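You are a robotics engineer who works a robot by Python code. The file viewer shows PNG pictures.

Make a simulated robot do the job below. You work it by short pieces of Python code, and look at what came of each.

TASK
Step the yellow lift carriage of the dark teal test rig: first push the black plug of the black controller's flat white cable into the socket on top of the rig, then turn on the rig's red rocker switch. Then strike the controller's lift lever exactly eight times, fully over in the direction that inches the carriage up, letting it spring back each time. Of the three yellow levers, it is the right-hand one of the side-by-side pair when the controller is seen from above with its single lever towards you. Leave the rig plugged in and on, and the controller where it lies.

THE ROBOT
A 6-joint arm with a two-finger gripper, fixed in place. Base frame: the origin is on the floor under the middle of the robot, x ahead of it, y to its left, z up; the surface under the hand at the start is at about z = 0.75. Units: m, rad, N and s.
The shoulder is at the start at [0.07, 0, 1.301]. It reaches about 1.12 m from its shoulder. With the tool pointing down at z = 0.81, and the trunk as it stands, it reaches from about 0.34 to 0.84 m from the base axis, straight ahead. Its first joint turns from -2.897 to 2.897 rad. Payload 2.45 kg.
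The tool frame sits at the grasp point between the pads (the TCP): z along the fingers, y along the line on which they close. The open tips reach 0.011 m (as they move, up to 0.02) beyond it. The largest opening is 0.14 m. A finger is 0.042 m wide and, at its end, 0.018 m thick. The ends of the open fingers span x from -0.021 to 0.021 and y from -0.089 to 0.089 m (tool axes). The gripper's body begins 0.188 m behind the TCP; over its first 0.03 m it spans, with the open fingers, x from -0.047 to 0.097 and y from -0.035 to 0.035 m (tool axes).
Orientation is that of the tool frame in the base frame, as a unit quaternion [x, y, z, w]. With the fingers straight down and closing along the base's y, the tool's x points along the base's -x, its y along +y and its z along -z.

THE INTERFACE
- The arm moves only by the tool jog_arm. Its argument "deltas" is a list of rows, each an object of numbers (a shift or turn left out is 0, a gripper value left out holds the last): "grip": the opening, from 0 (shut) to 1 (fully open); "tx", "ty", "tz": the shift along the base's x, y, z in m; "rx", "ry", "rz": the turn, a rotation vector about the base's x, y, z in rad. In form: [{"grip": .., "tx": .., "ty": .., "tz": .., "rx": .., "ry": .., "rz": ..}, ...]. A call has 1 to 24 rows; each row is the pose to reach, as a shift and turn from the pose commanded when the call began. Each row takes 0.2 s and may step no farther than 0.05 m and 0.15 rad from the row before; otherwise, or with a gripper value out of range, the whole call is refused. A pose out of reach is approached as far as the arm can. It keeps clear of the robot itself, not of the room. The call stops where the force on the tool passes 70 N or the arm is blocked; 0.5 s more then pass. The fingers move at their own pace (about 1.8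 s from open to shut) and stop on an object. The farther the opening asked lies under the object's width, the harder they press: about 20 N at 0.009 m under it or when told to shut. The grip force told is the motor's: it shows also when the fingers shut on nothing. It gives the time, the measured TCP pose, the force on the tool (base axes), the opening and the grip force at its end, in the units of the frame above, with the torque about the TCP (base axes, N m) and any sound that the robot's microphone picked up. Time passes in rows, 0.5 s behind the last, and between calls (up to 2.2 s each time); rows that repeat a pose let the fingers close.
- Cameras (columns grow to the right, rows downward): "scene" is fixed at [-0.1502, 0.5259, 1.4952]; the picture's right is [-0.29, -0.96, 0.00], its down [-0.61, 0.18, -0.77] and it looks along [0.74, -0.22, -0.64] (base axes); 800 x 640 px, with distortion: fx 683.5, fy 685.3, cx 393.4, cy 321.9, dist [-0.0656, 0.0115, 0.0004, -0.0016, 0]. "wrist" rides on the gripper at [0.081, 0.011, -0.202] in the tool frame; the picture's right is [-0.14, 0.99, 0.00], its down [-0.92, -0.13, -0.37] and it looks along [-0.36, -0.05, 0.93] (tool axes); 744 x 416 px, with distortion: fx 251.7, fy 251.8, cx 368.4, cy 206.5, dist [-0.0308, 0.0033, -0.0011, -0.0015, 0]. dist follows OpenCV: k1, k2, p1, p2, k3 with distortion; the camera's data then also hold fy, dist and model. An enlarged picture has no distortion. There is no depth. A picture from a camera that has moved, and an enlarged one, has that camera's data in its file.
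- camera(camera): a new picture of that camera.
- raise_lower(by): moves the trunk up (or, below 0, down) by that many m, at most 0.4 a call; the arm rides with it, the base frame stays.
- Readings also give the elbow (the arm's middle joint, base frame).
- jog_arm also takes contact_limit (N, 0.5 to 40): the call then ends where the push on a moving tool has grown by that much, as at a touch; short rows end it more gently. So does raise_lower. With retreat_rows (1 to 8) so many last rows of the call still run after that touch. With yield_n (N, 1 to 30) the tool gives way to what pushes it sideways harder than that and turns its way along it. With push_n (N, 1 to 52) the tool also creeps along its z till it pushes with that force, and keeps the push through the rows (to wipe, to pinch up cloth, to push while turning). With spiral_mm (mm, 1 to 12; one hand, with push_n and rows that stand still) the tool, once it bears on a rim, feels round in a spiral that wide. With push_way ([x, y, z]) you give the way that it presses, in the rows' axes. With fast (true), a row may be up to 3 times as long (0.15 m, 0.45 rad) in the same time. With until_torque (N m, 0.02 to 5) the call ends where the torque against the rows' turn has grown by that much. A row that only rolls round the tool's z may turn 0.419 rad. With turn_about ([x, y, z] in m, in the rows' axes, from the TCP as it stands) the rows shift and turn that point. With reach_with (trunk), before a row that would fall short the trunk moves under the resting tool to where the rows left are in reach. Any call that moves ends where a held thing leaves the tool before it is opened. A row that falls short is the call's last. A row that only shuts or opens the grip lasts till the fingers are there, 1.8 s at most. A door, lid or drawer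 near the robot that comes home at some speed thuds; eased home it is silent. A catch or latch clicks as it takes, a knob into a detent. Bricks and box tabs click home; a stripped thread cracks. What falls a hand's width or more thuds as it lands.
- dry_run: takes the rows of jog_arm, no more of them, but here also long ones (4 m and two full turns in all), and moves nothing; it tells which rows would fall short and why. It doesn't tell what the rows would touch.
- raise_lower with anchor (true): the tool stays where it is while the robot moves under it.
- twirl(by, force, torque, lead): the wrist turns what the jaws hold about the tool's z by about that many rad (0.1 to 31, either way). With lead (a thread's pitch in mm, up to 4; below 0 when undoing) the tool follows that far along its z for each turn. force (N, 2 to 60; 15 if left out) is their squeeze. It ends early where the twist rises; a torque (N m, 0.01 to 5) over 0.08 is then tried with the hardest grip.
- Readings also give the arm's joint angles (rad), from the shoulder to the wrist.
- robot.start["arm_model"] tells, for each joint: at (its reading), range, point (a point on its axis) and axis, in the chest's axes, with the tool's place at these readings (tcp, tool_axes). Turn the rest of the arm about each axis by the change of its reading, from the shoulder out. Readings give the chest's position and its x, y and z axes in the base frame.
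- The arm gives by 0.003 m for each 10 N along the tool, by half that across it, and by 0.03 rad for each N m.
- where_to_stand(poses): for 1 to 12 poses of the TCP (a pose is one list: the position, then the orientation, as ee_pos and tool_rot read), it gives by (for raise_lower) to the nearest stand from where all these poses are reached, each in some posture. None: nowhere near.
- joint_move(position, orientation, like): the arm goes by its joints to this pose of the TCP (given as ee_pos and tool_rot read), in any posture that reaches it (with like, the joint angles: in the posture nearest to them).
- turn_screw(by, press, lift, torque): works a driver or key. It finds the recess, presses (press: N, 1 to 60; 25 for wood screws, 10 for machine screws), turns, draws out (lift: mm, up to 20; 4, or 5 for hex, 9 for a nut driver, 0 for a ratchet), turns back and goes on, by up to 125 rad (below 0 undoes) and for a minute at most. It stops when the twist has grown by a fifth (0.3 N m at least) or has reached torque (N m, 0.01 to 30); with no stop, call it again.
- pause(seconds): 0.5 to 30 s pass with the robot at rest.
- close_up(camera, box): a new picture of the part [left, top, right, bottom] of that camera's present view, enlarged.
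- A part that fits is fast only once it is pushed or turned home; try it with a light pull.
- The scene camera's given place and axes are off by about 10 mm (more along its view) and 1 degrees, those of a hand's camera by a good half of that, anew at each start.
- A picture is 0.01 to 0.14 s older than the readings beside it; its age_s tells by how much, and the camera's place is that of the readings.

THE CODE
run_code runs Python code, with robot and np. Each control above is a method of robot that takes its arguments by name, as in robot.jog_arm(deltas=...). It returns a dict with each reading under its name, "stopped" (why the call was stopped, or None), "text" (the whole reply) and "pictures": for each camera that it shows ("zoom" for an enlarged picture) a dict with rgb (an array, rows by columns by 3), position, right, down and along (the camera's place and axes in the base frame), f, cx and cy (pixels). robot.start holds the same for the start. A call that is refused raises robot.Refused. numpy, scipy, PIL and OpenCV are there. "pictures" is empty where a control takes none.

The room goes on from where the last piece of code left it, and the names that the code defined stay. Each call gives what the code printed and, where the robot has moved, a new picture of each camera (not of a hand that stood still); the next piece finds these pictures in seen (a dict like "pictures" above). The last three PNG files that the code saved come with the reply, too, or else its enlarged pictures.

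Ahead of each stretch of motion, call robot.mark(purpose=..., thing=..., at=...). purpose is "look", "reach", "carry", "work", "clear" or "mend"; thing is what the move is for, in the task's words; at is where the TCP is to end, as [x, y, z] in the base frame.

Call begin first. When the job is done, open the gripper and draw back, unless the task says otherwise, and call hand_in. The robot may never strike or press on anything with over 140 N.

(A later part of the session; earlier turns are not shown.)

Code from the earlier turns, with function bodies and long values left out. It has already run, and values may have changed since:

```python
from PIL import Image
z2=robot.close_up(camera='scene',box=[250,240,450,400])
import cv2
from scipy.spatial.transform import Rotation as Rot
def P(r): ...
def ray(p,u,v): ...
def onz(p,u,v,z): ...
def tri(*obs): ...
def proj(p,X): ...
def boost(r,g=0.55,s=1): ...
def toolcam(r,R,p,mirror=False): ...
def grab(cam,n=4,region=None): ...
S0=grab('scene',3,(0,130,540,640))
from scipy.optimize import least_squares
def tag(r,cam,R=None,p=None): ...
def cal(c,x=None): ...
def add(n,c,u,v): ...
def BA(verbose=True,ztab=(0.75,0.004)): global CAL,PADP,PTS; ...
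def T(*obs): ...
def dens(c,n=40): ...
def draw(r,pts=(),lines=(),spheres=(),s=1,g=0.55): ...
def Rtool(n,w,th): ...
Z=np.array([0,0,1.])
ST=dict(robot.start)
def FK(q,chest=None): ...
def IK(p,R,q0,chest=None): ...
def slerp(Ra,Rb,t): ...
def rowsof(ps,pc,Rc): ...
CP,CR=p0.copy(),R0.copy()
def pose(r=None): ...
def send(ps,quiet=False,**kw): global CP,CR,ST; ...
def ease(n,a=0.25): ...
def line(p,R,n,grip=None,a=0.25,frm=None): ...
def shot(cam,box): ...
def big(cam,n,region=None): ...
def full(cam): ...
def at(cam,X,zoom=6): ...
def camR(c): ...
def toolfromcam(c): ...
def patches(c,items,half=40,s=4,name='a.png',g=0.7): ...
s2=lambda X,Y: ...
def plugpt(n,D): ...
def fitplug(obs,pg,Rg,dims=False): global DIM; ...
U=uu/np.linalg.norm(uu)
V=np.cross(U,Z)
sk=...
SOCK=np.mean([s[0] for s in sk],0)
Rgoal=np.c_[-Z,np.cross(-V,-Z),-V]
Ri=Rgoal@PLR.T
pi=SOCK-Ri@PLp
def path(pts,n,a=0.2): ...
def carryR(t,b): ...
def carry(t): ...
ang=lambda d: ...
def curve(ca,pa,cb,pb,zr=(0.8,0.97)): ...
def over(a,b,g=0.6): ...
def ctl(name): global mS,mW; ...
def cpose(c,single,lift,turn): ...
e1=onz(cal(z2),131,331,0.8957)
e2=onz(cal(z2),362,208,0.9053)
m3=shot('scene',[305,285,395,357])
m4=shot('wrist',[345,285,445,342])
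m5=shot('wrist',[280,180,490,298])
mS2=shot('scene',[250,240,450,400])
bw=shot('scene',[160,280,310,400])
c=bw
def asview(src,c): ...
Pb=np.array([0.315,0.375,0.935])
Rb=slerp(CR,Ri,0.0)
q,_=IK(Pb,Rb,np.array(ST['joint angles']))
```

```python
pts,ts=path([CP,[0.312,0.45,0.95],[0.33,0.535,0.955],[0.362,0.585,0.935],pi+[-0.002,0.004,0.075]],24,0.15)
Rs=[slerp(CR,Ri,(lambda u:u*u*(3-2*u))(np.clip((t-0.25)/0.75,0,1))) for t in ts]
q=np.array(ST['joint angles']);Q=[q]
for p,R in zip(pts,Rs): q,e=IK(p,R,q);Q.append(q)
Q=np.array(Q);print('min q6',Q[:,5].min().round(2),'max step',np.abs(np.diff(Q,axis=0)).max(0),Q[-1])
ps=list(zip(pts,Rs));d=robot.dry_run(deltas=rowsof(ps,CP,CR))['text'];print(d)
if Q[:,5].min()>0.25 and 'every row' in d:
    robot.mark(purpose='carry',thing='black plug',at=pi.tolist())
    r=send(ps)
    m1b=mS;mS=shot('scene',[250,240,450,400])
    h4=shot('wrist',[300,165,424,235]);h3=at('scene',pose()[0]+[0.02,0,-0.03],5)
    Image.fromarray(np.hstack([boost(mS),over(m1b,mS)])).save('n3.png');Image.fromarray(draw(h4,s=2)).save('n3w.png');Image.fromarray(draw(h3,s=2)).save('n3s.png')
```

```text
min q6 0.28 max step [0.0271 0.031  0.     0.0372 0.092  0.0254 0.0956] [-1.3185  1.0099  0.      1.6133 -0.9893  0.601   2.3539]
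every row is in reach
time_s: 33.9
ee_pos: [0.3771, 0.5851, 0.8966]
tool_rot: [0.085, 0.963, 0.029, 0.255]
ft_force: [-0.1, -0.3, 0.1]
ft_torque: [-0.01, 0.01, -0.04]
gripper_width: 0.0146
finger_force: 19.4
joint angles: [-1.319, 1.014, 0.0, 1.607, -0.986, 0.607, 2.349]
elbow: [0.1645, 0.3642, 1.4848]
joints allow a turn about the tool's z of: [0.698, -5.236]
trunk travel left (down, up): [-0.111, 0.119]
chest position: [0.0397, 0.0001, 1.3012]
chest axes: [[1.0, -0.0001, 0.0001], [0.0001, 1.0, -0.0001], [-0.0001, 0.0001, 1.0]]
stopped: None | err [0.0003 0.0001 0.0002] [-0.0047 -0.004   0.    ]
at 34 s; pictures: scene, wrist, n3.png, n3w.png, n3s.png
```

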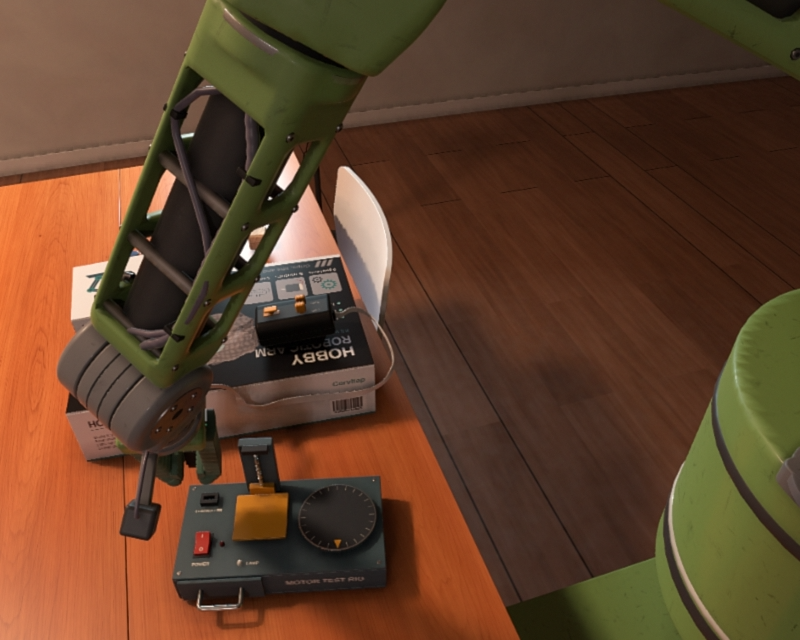

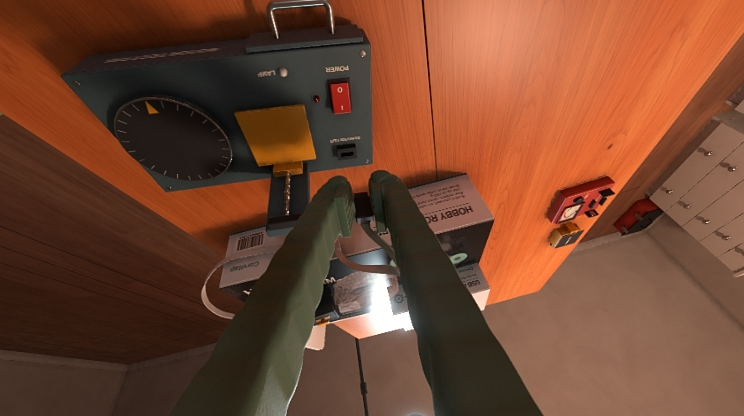

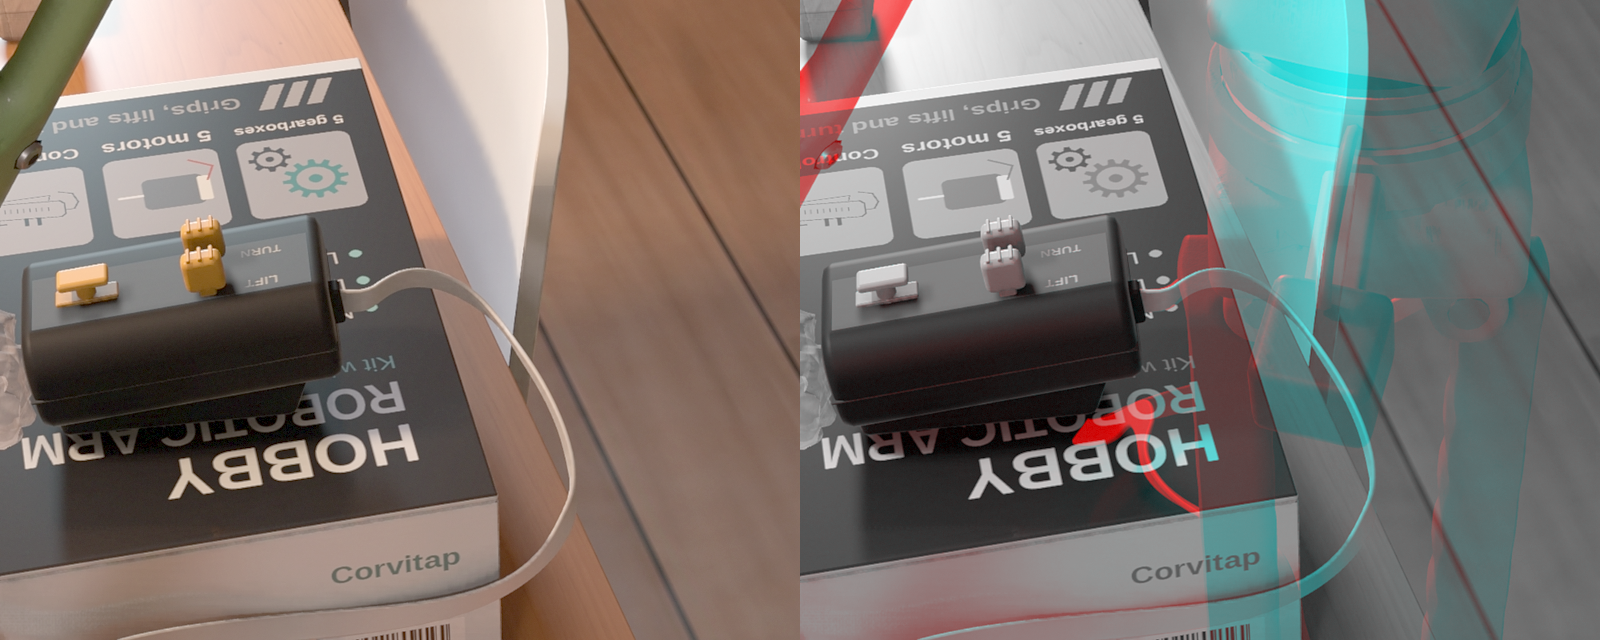

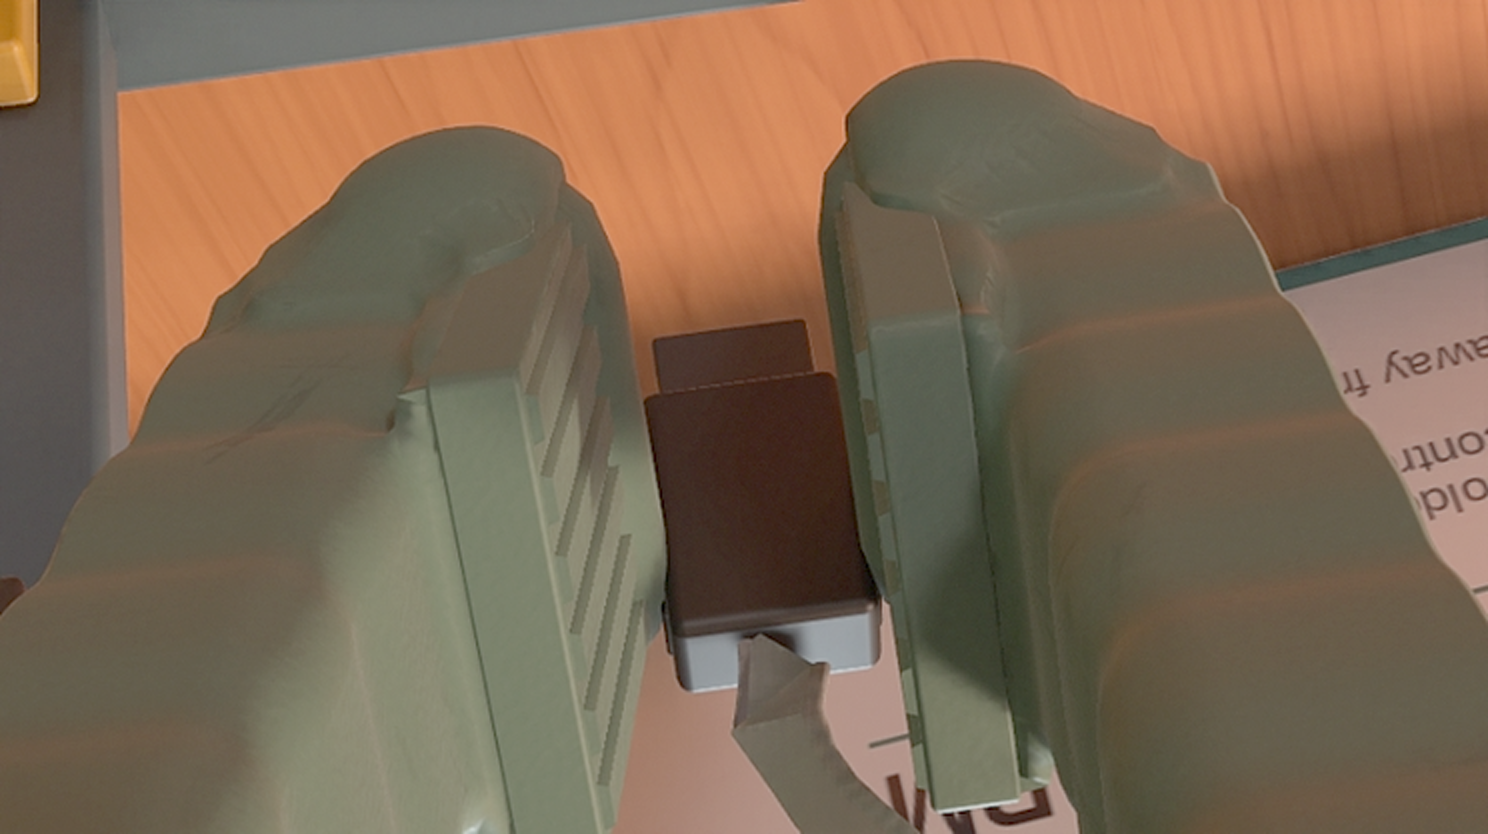

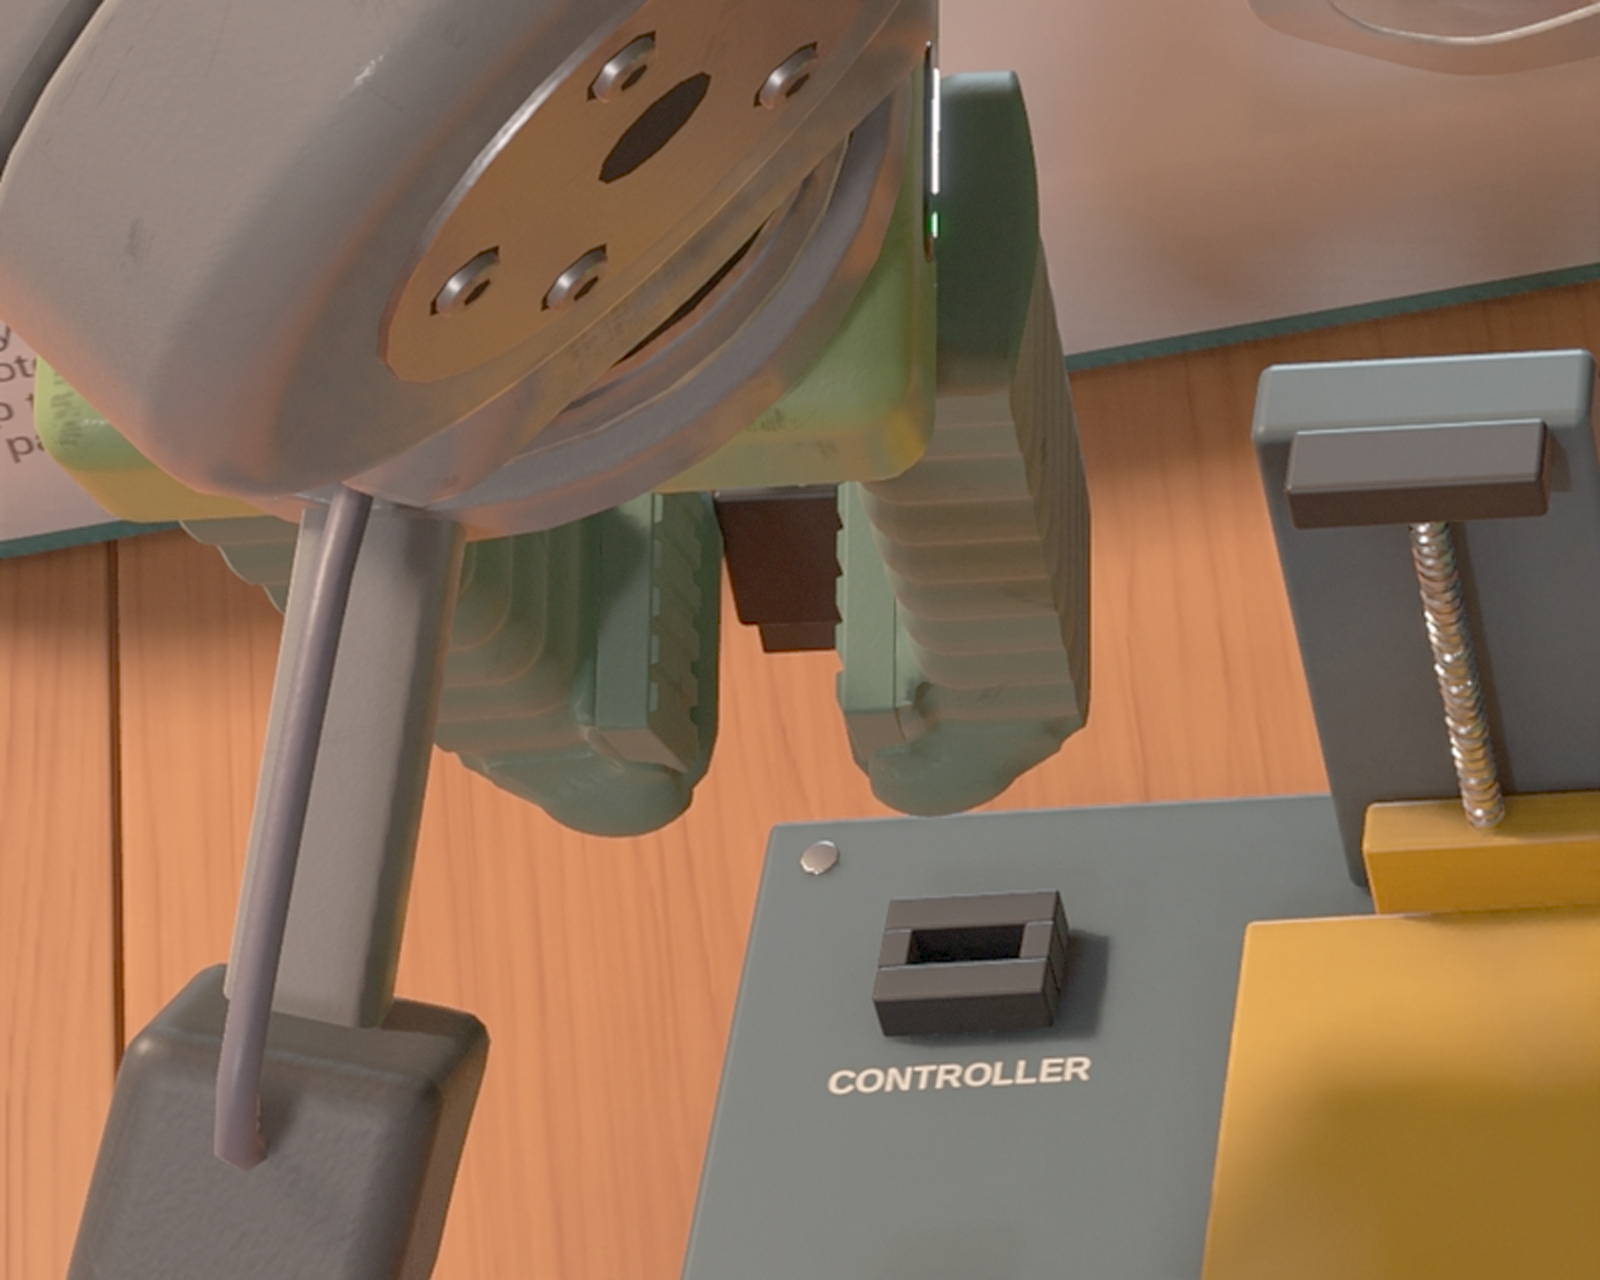

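```python
ow=[(cal(h4),n,*s2(u,v)) for n,u,v in[('nLt',652,338),('nRt',806,319),('sLt',644,397),('sRt',835,371),('bLt',671,638),('bRt',879,609),('bLb',681,694),('bRb',881,667)]]
o=[(cal(h3),n,*s2(u,v)) for n,u,v in[('sRt',739,626),('nRt',763,653),('bRt',716,502)]]
pt,Rt=toolfromcam(h4);print(pt)
for oo in(ow,o+ow):
    pp,Rpl=fitplug(oo,SOCK+[0,0,0.075],Rgoal);print(pp,'rot err',np.degrees(Rot.from_matrix(Rpl@Rgoal.T).as_rotvec()),'\nin tool',Rt.T@(pp-pt),'\n',Rt.T@Rpl)
W2=big('wrist',4,(40,0,420,230))
back=patches(W2,[(n,proj(cal(W2),PTS[n])) for n in('sc_sock','sc_pow','sc_df','sc_db','x_tri','pl_a','pl_b')]+[('sk%d'%i,proj(cal(W2),sk[i][0])) for i in range(4)],name='p1.png')
```

```text
[0.3777 0.5849 0.8962]
rms mm 0.07292308805962448
[0.3933 0.5829 0.881 ] rot err [2.9284 3.3681 1.6095] 
in tool [-0.0063 -0.0013  0.0208] 
 [[ 0.5433  0.0274  0.8391]
 [-0.0572 -0.9959  0.0696]
 [ 0.8376 -0.0859 -0.5395]]
rms mm 0.3007759722138443
[0.3887 0.5836 0.885 ] rot err [2.8691 1.0206 4.0183] 
in tool [-0.0042 -0.0008  0.0152] 
 [[ 0.5097 -0.0056  0.8603]
 [-0.0524 -0.9983  0.0246]
 [ 0.8587 -0.0576 -0.5092]]
at 37 s; pictures: p1.png
```

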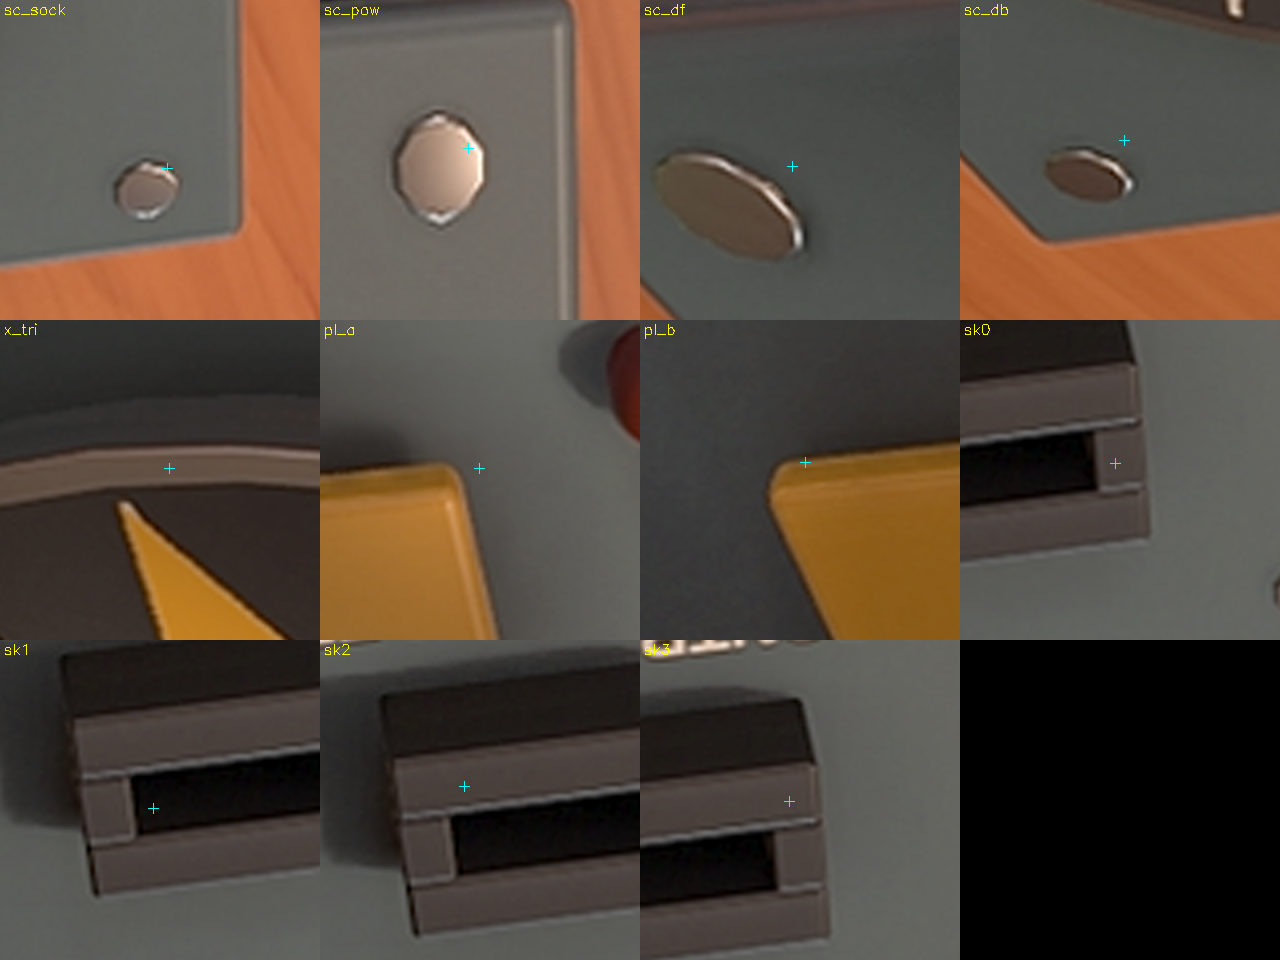

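```python
for i in range(8): PTS['sk%d'%i]=sk[i][0]
def relocal(c,obs,sp=0.001,sr=0.003):
    c0=cal(c);pt,Rt=toolfromcam(P(c))
    def app(cc,x):
        cc=dict(cc);dR=Rot.from_rotvec(x[3:]).as_matrix();cc['position']=pt+x[:3]+dR@(cc['position']-pt)
        for k in('right','down','along'): cc[k]=dR@cc[k]
        return cc
    s=least_squares(lambda x:np.r_[x[:3]/sp,x[3:]/sr,np.concatenate([(proj(app(c0,x),X)-uv)/c0['f']/0.001 for X,uv in obs])],np.zeros(6),x_scale=0.001)
    print('reloc',s.x,'res',s.fun[6:].round(1))
    return (lambda cc:app(cal(cc),s.x)),pt+s.x[:3],Rot.from_rotvec(s.x[3:]).as_matrix()@Rt
ob=[(PTS[n],back(n,X,Y)) for n,X,Y in[('sc_sock',147,190),('sc_pow',440,170),('sc_df',729,206),('sc_db',1089,176),('x_tri',120,497),('pl_a',458,492),('pl_b',770,497),('sk0',1098,491),('sk1',136,836),('sk2',451,816),('sk3',773,830)]]
fix,pt,Rt=relocal(W2,ob);print(pt)
ow=[(fix(h4),n,u,v) for c,n,u,v in ow]
for oo in(ow,o+ow):
    pp,Rpl=fitplug(oo,SOCK+[0,0,0.075],Rgoal);print(pp,'rot err',np.degrees(Rot.from_matrix(Rpl@Rgoal.T).as_rotvec()),'\nin tool',Rt.T@(pp-pt),'\n',Rt.T@Rpl)
```

```text
reloc [ 0.0001  0.0012 -0.0022  0.0035  0.0009 -0.0003] res [ 1.1  0.6  1.   0.3  0.1 -0.8  0.2  0.1  0.1  1.4 -1.1  1.   0.4 -1.   0.  -0.5 -0.2 -0.2 -1.3 -0.7 -0.4 -0.9]
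[0.3779 0.5861 0.894 ]
rms mm 0.07292308805962278
[0.3934 0.5841 0.8788] rot err [3.1324 3.4153 1.5971] 
in tool [-0.0063 -0.0012  0.0208] 
 [[ 0.5428  0.0276  0.8394]
 [-0.0572 -0.9959  0.0697]
 [ 0.8379 -0.0859 -0.539 ]]
rms mm 0.17817237941316152
[0.3931 0.5842 0.8792] rot err [3.122  2.2697 2.5484] 
in tool [-0.0062 -0.0012  0.0204] 
 [[ 0.5265  0.0151  0.8501]
 [-0.0547 -0.9972  0.0516]
 [ 0.8484 -0.0736 -0.5242]]
at 37 s; pictures: none, as the robot has not moved
```

```python
PLp,PLR=Rt.T@(pp-pt),Rt.T@Rpl
Rg2=Rot.from_rotvec(U*np.radians(7)+V*np.radians(1.0)).as_matrix()@Rgoal
Ri=Rg2@PLR.T
tip=PLp+PLR@np.array([0.0073,0,0])
pi=SOCK+[0,0,0.0035]-Ri@tip
off=CP-pt;print('cmd - true',off)
robot.mark(purpose='carry',thing='black plug',at=(pi-[0,0,0.011]).tolist())
r=send(line(pi+off*0.7,Ri,10,a=0.35))
h4=shot('wrist',[300,155,424,225]);h3=at('scene',SOCK+[0,0,0.005],6)
W3=big('wrist',4,(0,0,420,260))
back=patches(W3,[(n,proj(cal(W3),PTS[n])) for n in('sc_pow','sc_df','sc_db','x_tri','pl_a','pl_b')],name='p2.png')
Image.fromarray(draw(h4,s=2)).save('n4w.png');Image.fromarray(draw(h3,s=2)).save('n4s.png')
```

```text
cmd - true [-0.0011 -0.0011  0.0024]
time_s: 39.2
ee_pos: [0.3823, 0.5795, 0.8329]
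tool_rot: [0.1, 0.971, 0.018, 0.218]
ft_force: [0.2, 0.6, 0.3]
ft_torque: [0.02, 0.03, -0.03]
gripper_width: 0.0146
finger_force: 20.2
joint angles: [-1.278, 1.131, 0.0, 1.522, -0.902, 0.552, 2.279]
elbow: [0.1855, 0.3751, 1.4399]
joints allow a turn about the tool's z of: [0.698, -5.236]
trunk travel left (down, up): [-0.111, 0.119]
chest position: [0.0399, -0.0001, 1.3012]
chest axes: [[1.0, 0.0, -0.0001], [0.0, 1.0, 0.0001], [0.0001, -0.0001, 1.0]]
stopped: None | err [-0.0006  0.     -0.0003] [ 0.0005 -0.0005  0.0085]
at 40 s; pictures: scene, wrist, p2.png, n4w.png, n4s.png
```

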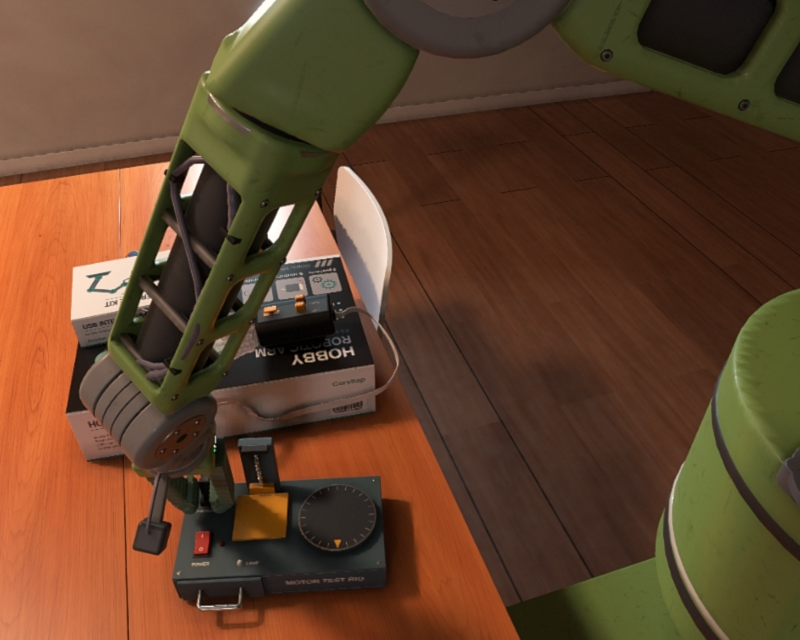

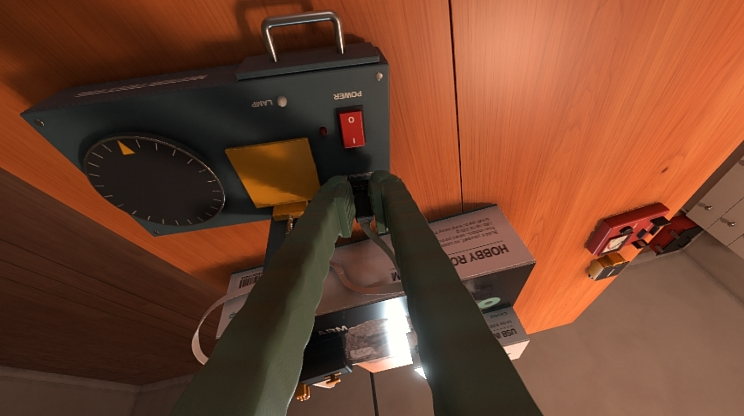

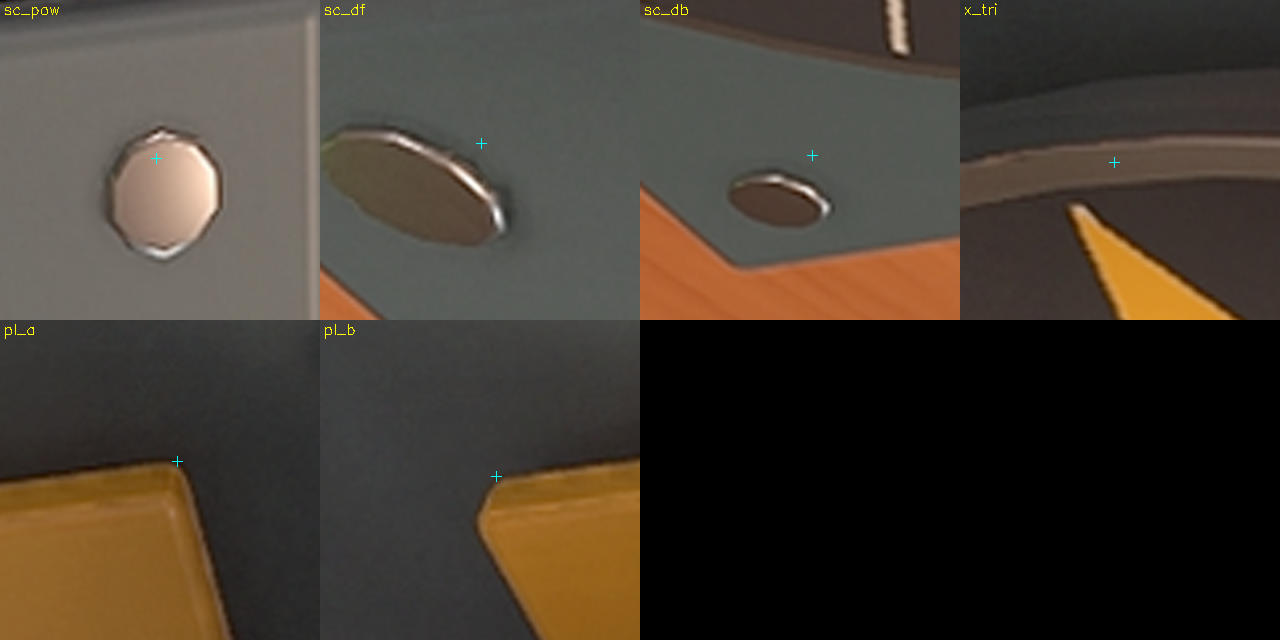

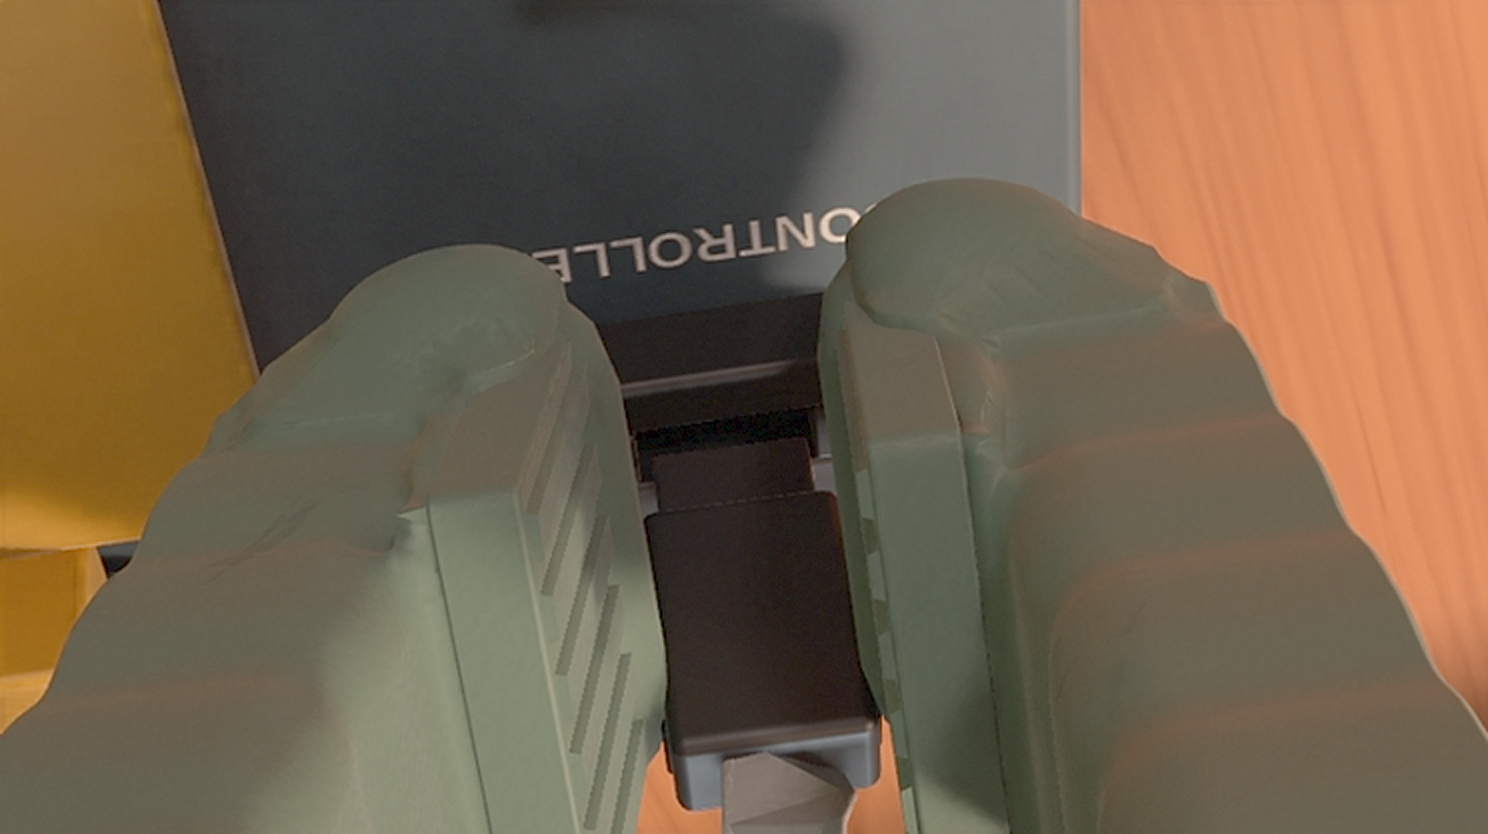

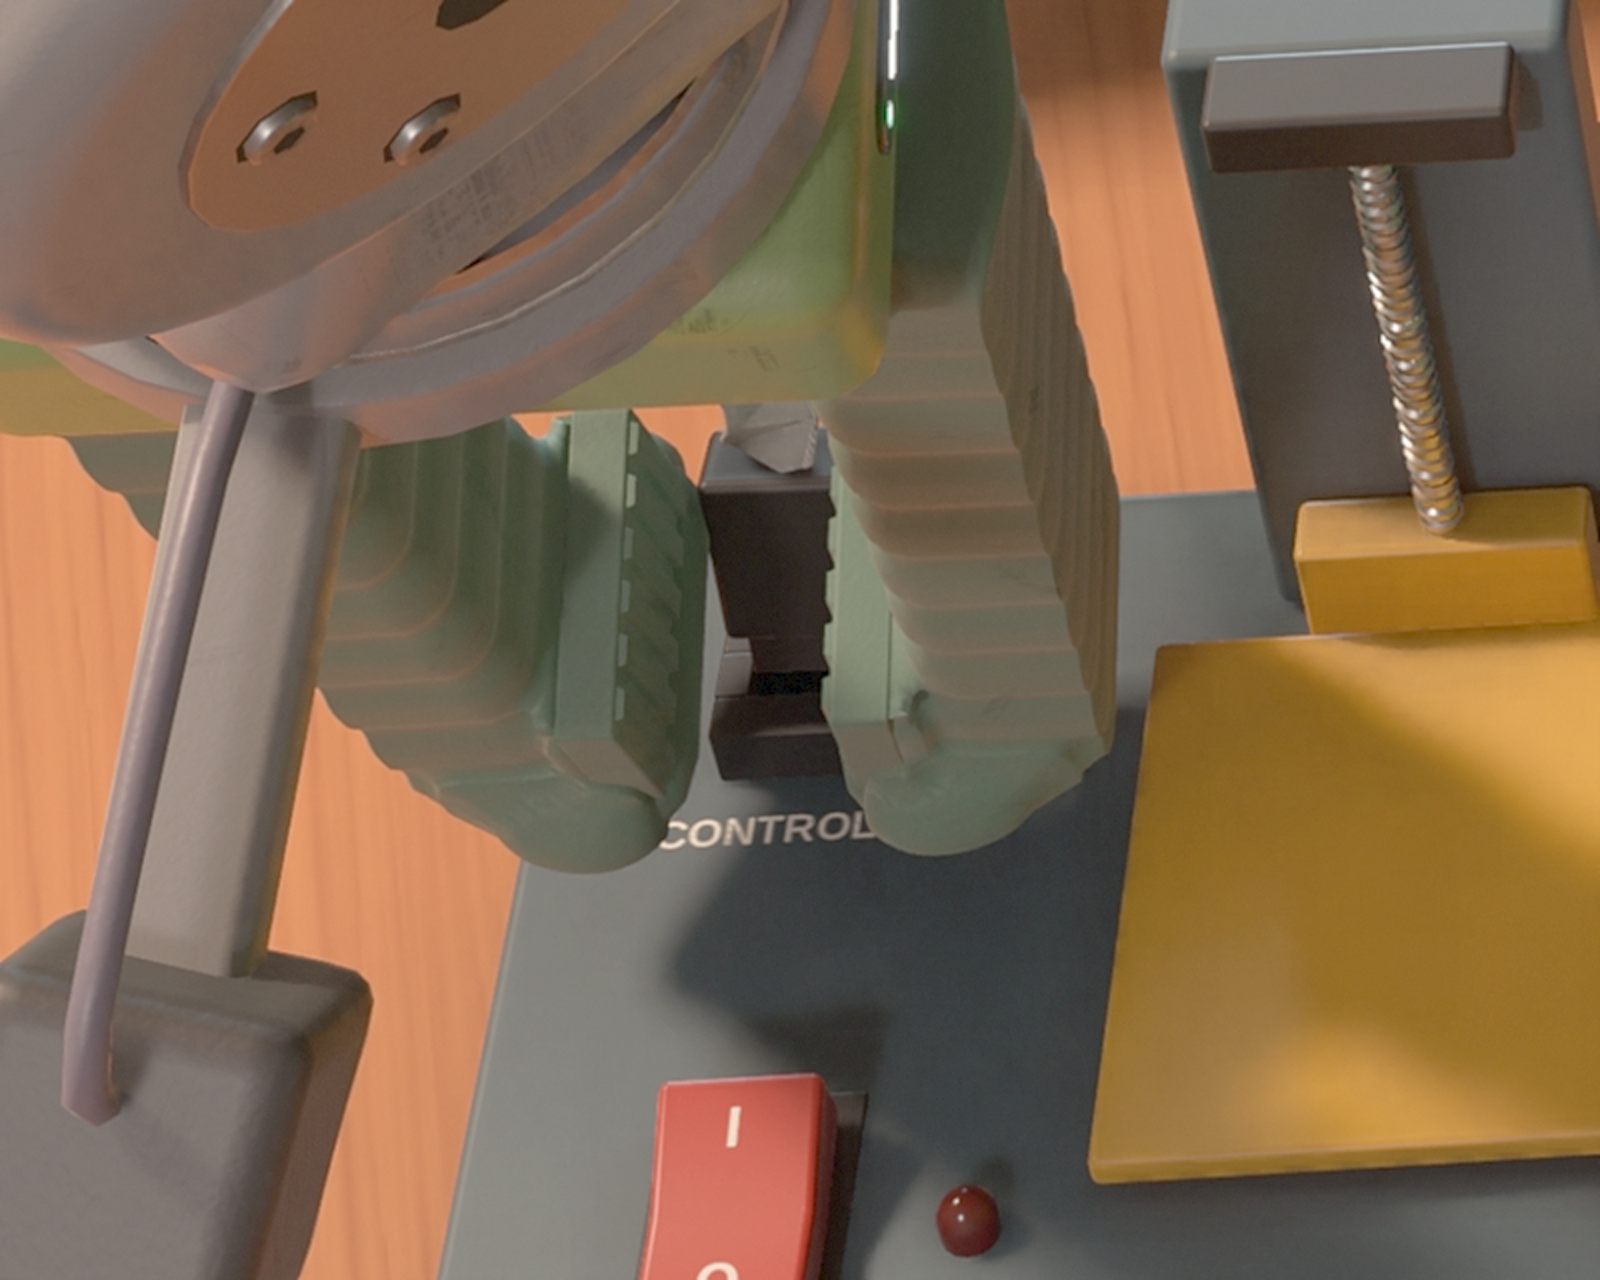

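```python
def to_big(c,B,u,v): return (B['cx']+(u-c['cx'])*B['f']/c['f'],B['cy']+(v-c['cy'])*B['f']/c['f'])
ob=[(PTS[n],back(n,X,Y)) for n,X,Y in[('sc_pow',164,195),('sc_df',412,187),('sc_db',779,200),('x_tri',1070,202),('pl_a',181,500),('pl_b',479,523)]]
ob+=[(PTS[n],to_big(h4,W3,*s2(X,Y))) for n,X,Y in[('sk3',812,408),('sk0',816,458),('sk2',636,434),('sk1',640,484)]]
fix,pt,Rt=relocal(W3,ob,0.002);print(pt)
ow=[(fix(h4),n,*s2(u,v)) for n,u,v in[('nLt',653,457),('nRt',807,438),('sLt',644,516),('sRt',835,490),('bLt',671,757),('bRt',879,728),('bLb',681,813),('bRb',881,786)]]
o=[(cal(h3),n,*s2(u,v)) for n,u,v in[('sRt',726,638),('nRt',754,674),('bRt',698,490),('bRb',710,432)]]
for oo in(ow,o+ow):
    pp,Rpl=fitplug(oo,SOCK+[0,0,0.012],Rgoal);t_=pp+Rpl[:,0]*0.0073-SOCK
    print('tip U,V,Z',t_@U,t_@V,t_[2],'rot',np.degrees(Rot.from_matrix(Rpl@Rgoal.T).as_rotvec()),'in tool',Rt.T@(pp-pt))
```

```text
reloc [-0.0002  0.0001 -0.0037  0.0005  0.003   0.0018] res [ 1.9  0.2  0.4 -1.1  0.6  0.9 -0.5  1.2 -1.1  1.5 -0.2 -0.4  0.  -0.9  0.7 -0.7 -1.9 -0.6 -0.3 -0.6]
[0.384  0.5803 0.83  ]
rms mm 0.06957903021065197
tip U,V,Z 0.0003120474864260196 0.0003873675054143899 0.001418132793105431 rot [ 2.7648  7.8778 -0.3391] in tool [-0.0063 -0.0012  0.021 ]
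rms mm 0.1021200642631234
tip U,V,Z 0.00030806704690362685 -0.00016076448720784366 0.0021256203171127197 rot [ 2.6512  7.1948 -0.2816] in tool [-0.006  -0.0011  0.0201]
at 40 s; pictures: none, as the robot has not moved
```

```python
robot.mark(purpose='work',thing='black plug',at=(CP-[0,0,0.010]).tolist())
z_pre=pose()[0][2];CPpre=CP.copy()
ps=[(CP-U*0.0003-Z*d,CR) for d in np.arange(0.0015,0.0151,0.0015)]
r=send(ps,contact_limit=10)
print('went',z_pre-pose()[0][2])
h4=shot('wrist',[300,155,424,225]);h3=at('scene',SOCK+[0,0,0.005],6)
Image.fromarray(draw(h4,s=2,g=0.45)).save('n5w.png');Image.fromarray(draw(h3,s=2,g=0.45)[300:1000,300:1300]).save('n5s.png')
```

```text
time_s: 42.6
ee_pos: [0.3813, 0.5806, 0.8253]
tool_rot: [0.103, 0.97, 0.018, 0.221]
ft_force: [-0.4, 0.4, -0.8]
ft_torque: [-0.05, -0.01, 0.0]
gripper_width: 0.0146
finger_force: 20.0
joint angles: [-1.281, 1.148, 0.0, 1.513, -0.922, 0.55, 2.306]
elbow: [0.1831, 0.3773, 1.4364]
joints allow a turn about the tool's z of: [0.698, -5.236]
trunk travel left (down, up): [-0.111, 0.119]
chest position: [0.0397, 0.0001, 1.3011]
chest axes: [[1.0, 0.0, 0.0001], [0.0, 1.0, -0.0001], [-0.0001, 0.0001, 1.0]]
heard: snap
stopped in row 10: the force on the tool changed by as much as was asked; the commanded pose now lies on the row's line, as far along as the tool got
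stopped: stopped in row 10: the force on the tool changed by as much as was asked; the commanded pose now lies on the row's line, as far along as the tool got | err [-0.0015  0.0014  0.0071] [ 0.0012 -0.0066  0.0024]
went 0.00759999999999994
at 43 s; pictures: scene, wrist, n5w.png, n5s.png
```

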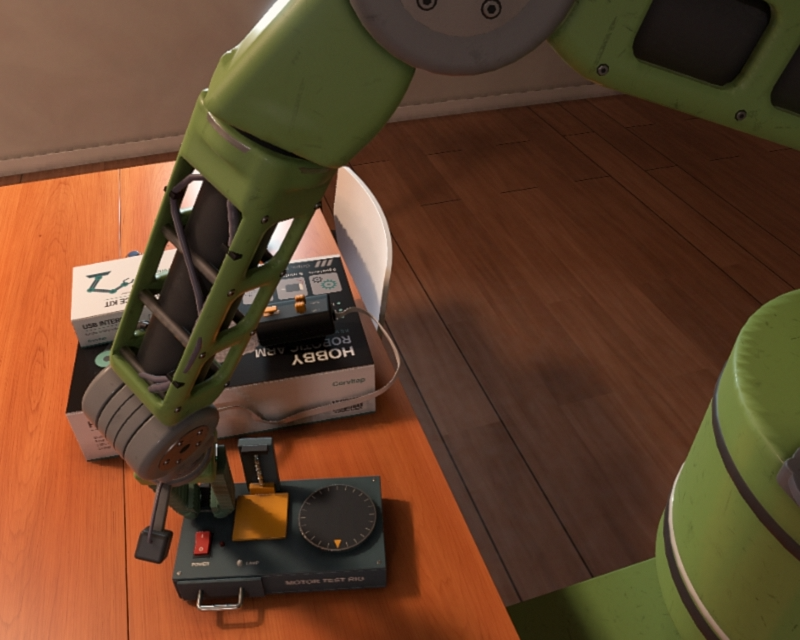

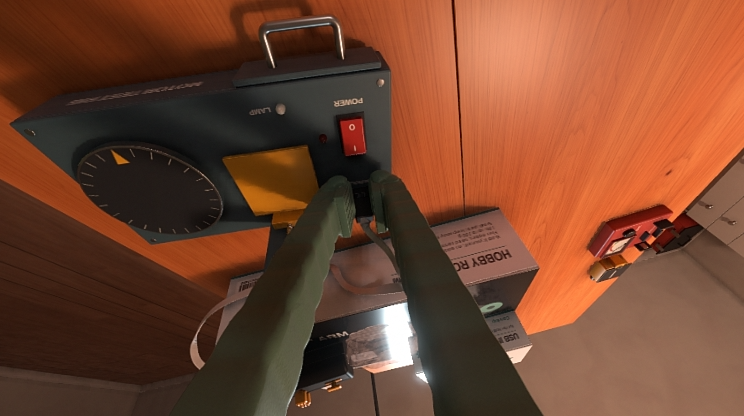

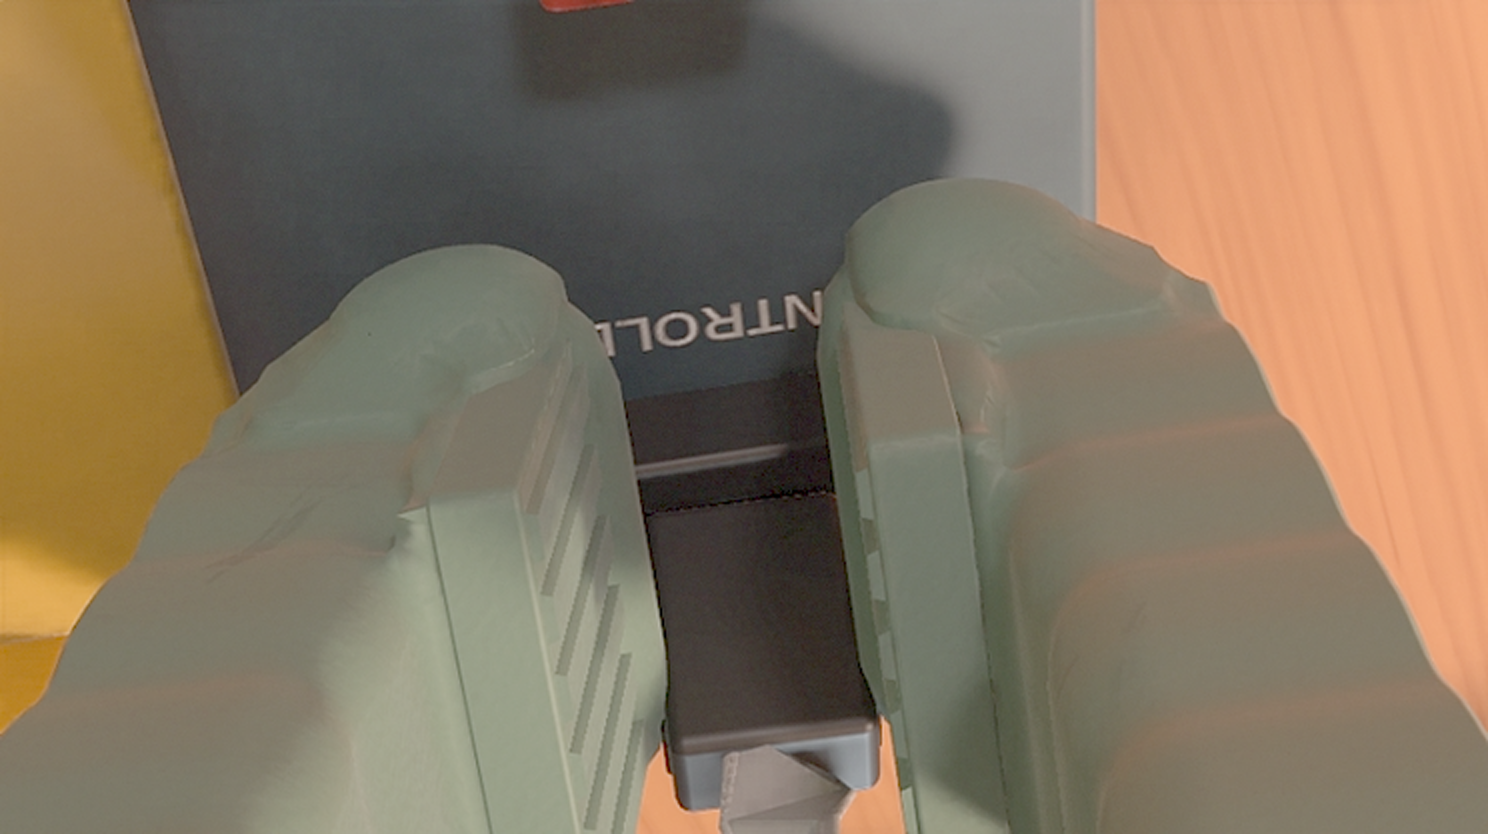

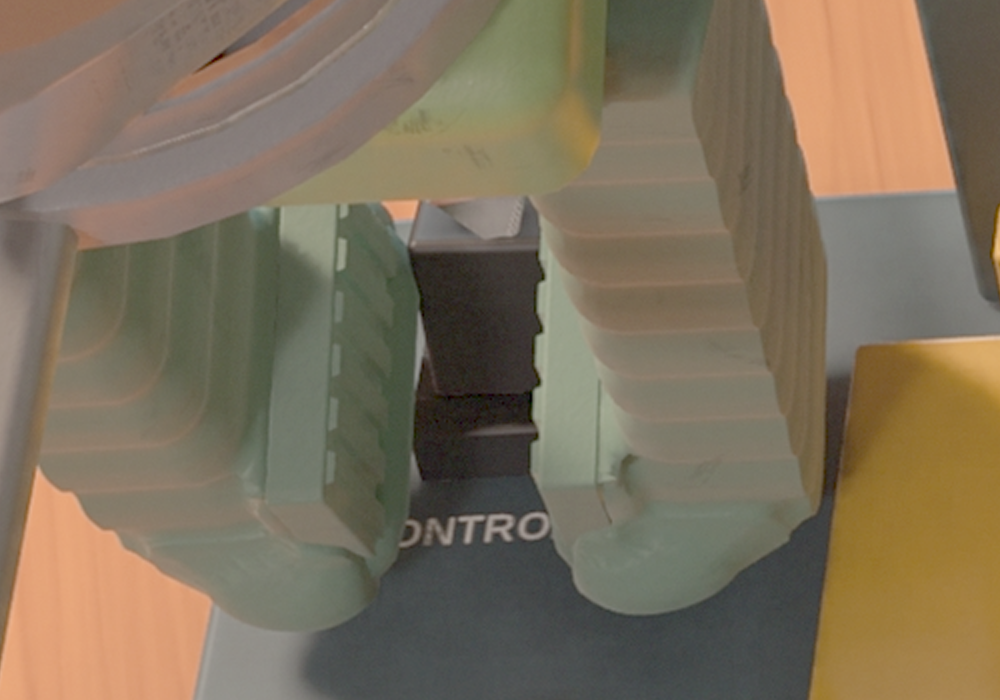

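```python
seat=pose()[0].copy();h4a=h4
robot.mark(purpose='work',thing='black plug',at=seat.tolist())
r=send([(CP+Z*d,CR) for d in(0.0005,0.001,0.0015,0.0015,0.0015)],contact_limit=3)
print('rose',pose()[0]-seat)
h4=shot('wrist',[300,155,424,225]);Image.fromarray(over(h4a,h4,0.45)).resize((1488,834)).save('n6w.png')
```

```text
time_s: 44.1
ee_pos: [0.3824, 0.5799, 0.8257]
tool_rot: [0.102, 0.971, 0.014, 0.215]
ft_force: [-0.7, -0.8, -0.8]
mean force: [-1.81, 1.17, -2.12]
ft_torque: [-0.03, 0.01, -0.01]
gripper_width: 0.0146
finger_force: 19.7
joint angles: [-1.276, 1.148, 0.0, 1.504, -0.888, 0.553, 2.269]
elbow: [0.1866, 0.381, 1.4339]
joints allow a turn about the tool's z of: [0.698, -5.236]
trunk travel left (down, up): [-0.111, 0.119]
chest position: [0.0398, 0.0, 1.3012]
chest axes: [[1.0, 0.0, 0.0], [0.0, 1.0, 0.0], [0.0, 0.0, 1.0]]
stopped in row 5: the force on the tool changed by as much as was asked; the commanded pose now lies on the row's line, as far along as the tool got
stopped: stopped in row 5: the force on the tool changed by as much as was asked; the commanded pose now lies on the row's line, as far along as the tool got | err [ 0.0011 -0.0007 -0.0011] [-0.007   0.0129  0.0006]
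rose [ 0.0011 -0.0007  0.0004]
at 44 s; pictures: scene, wrist, n6w.png
```

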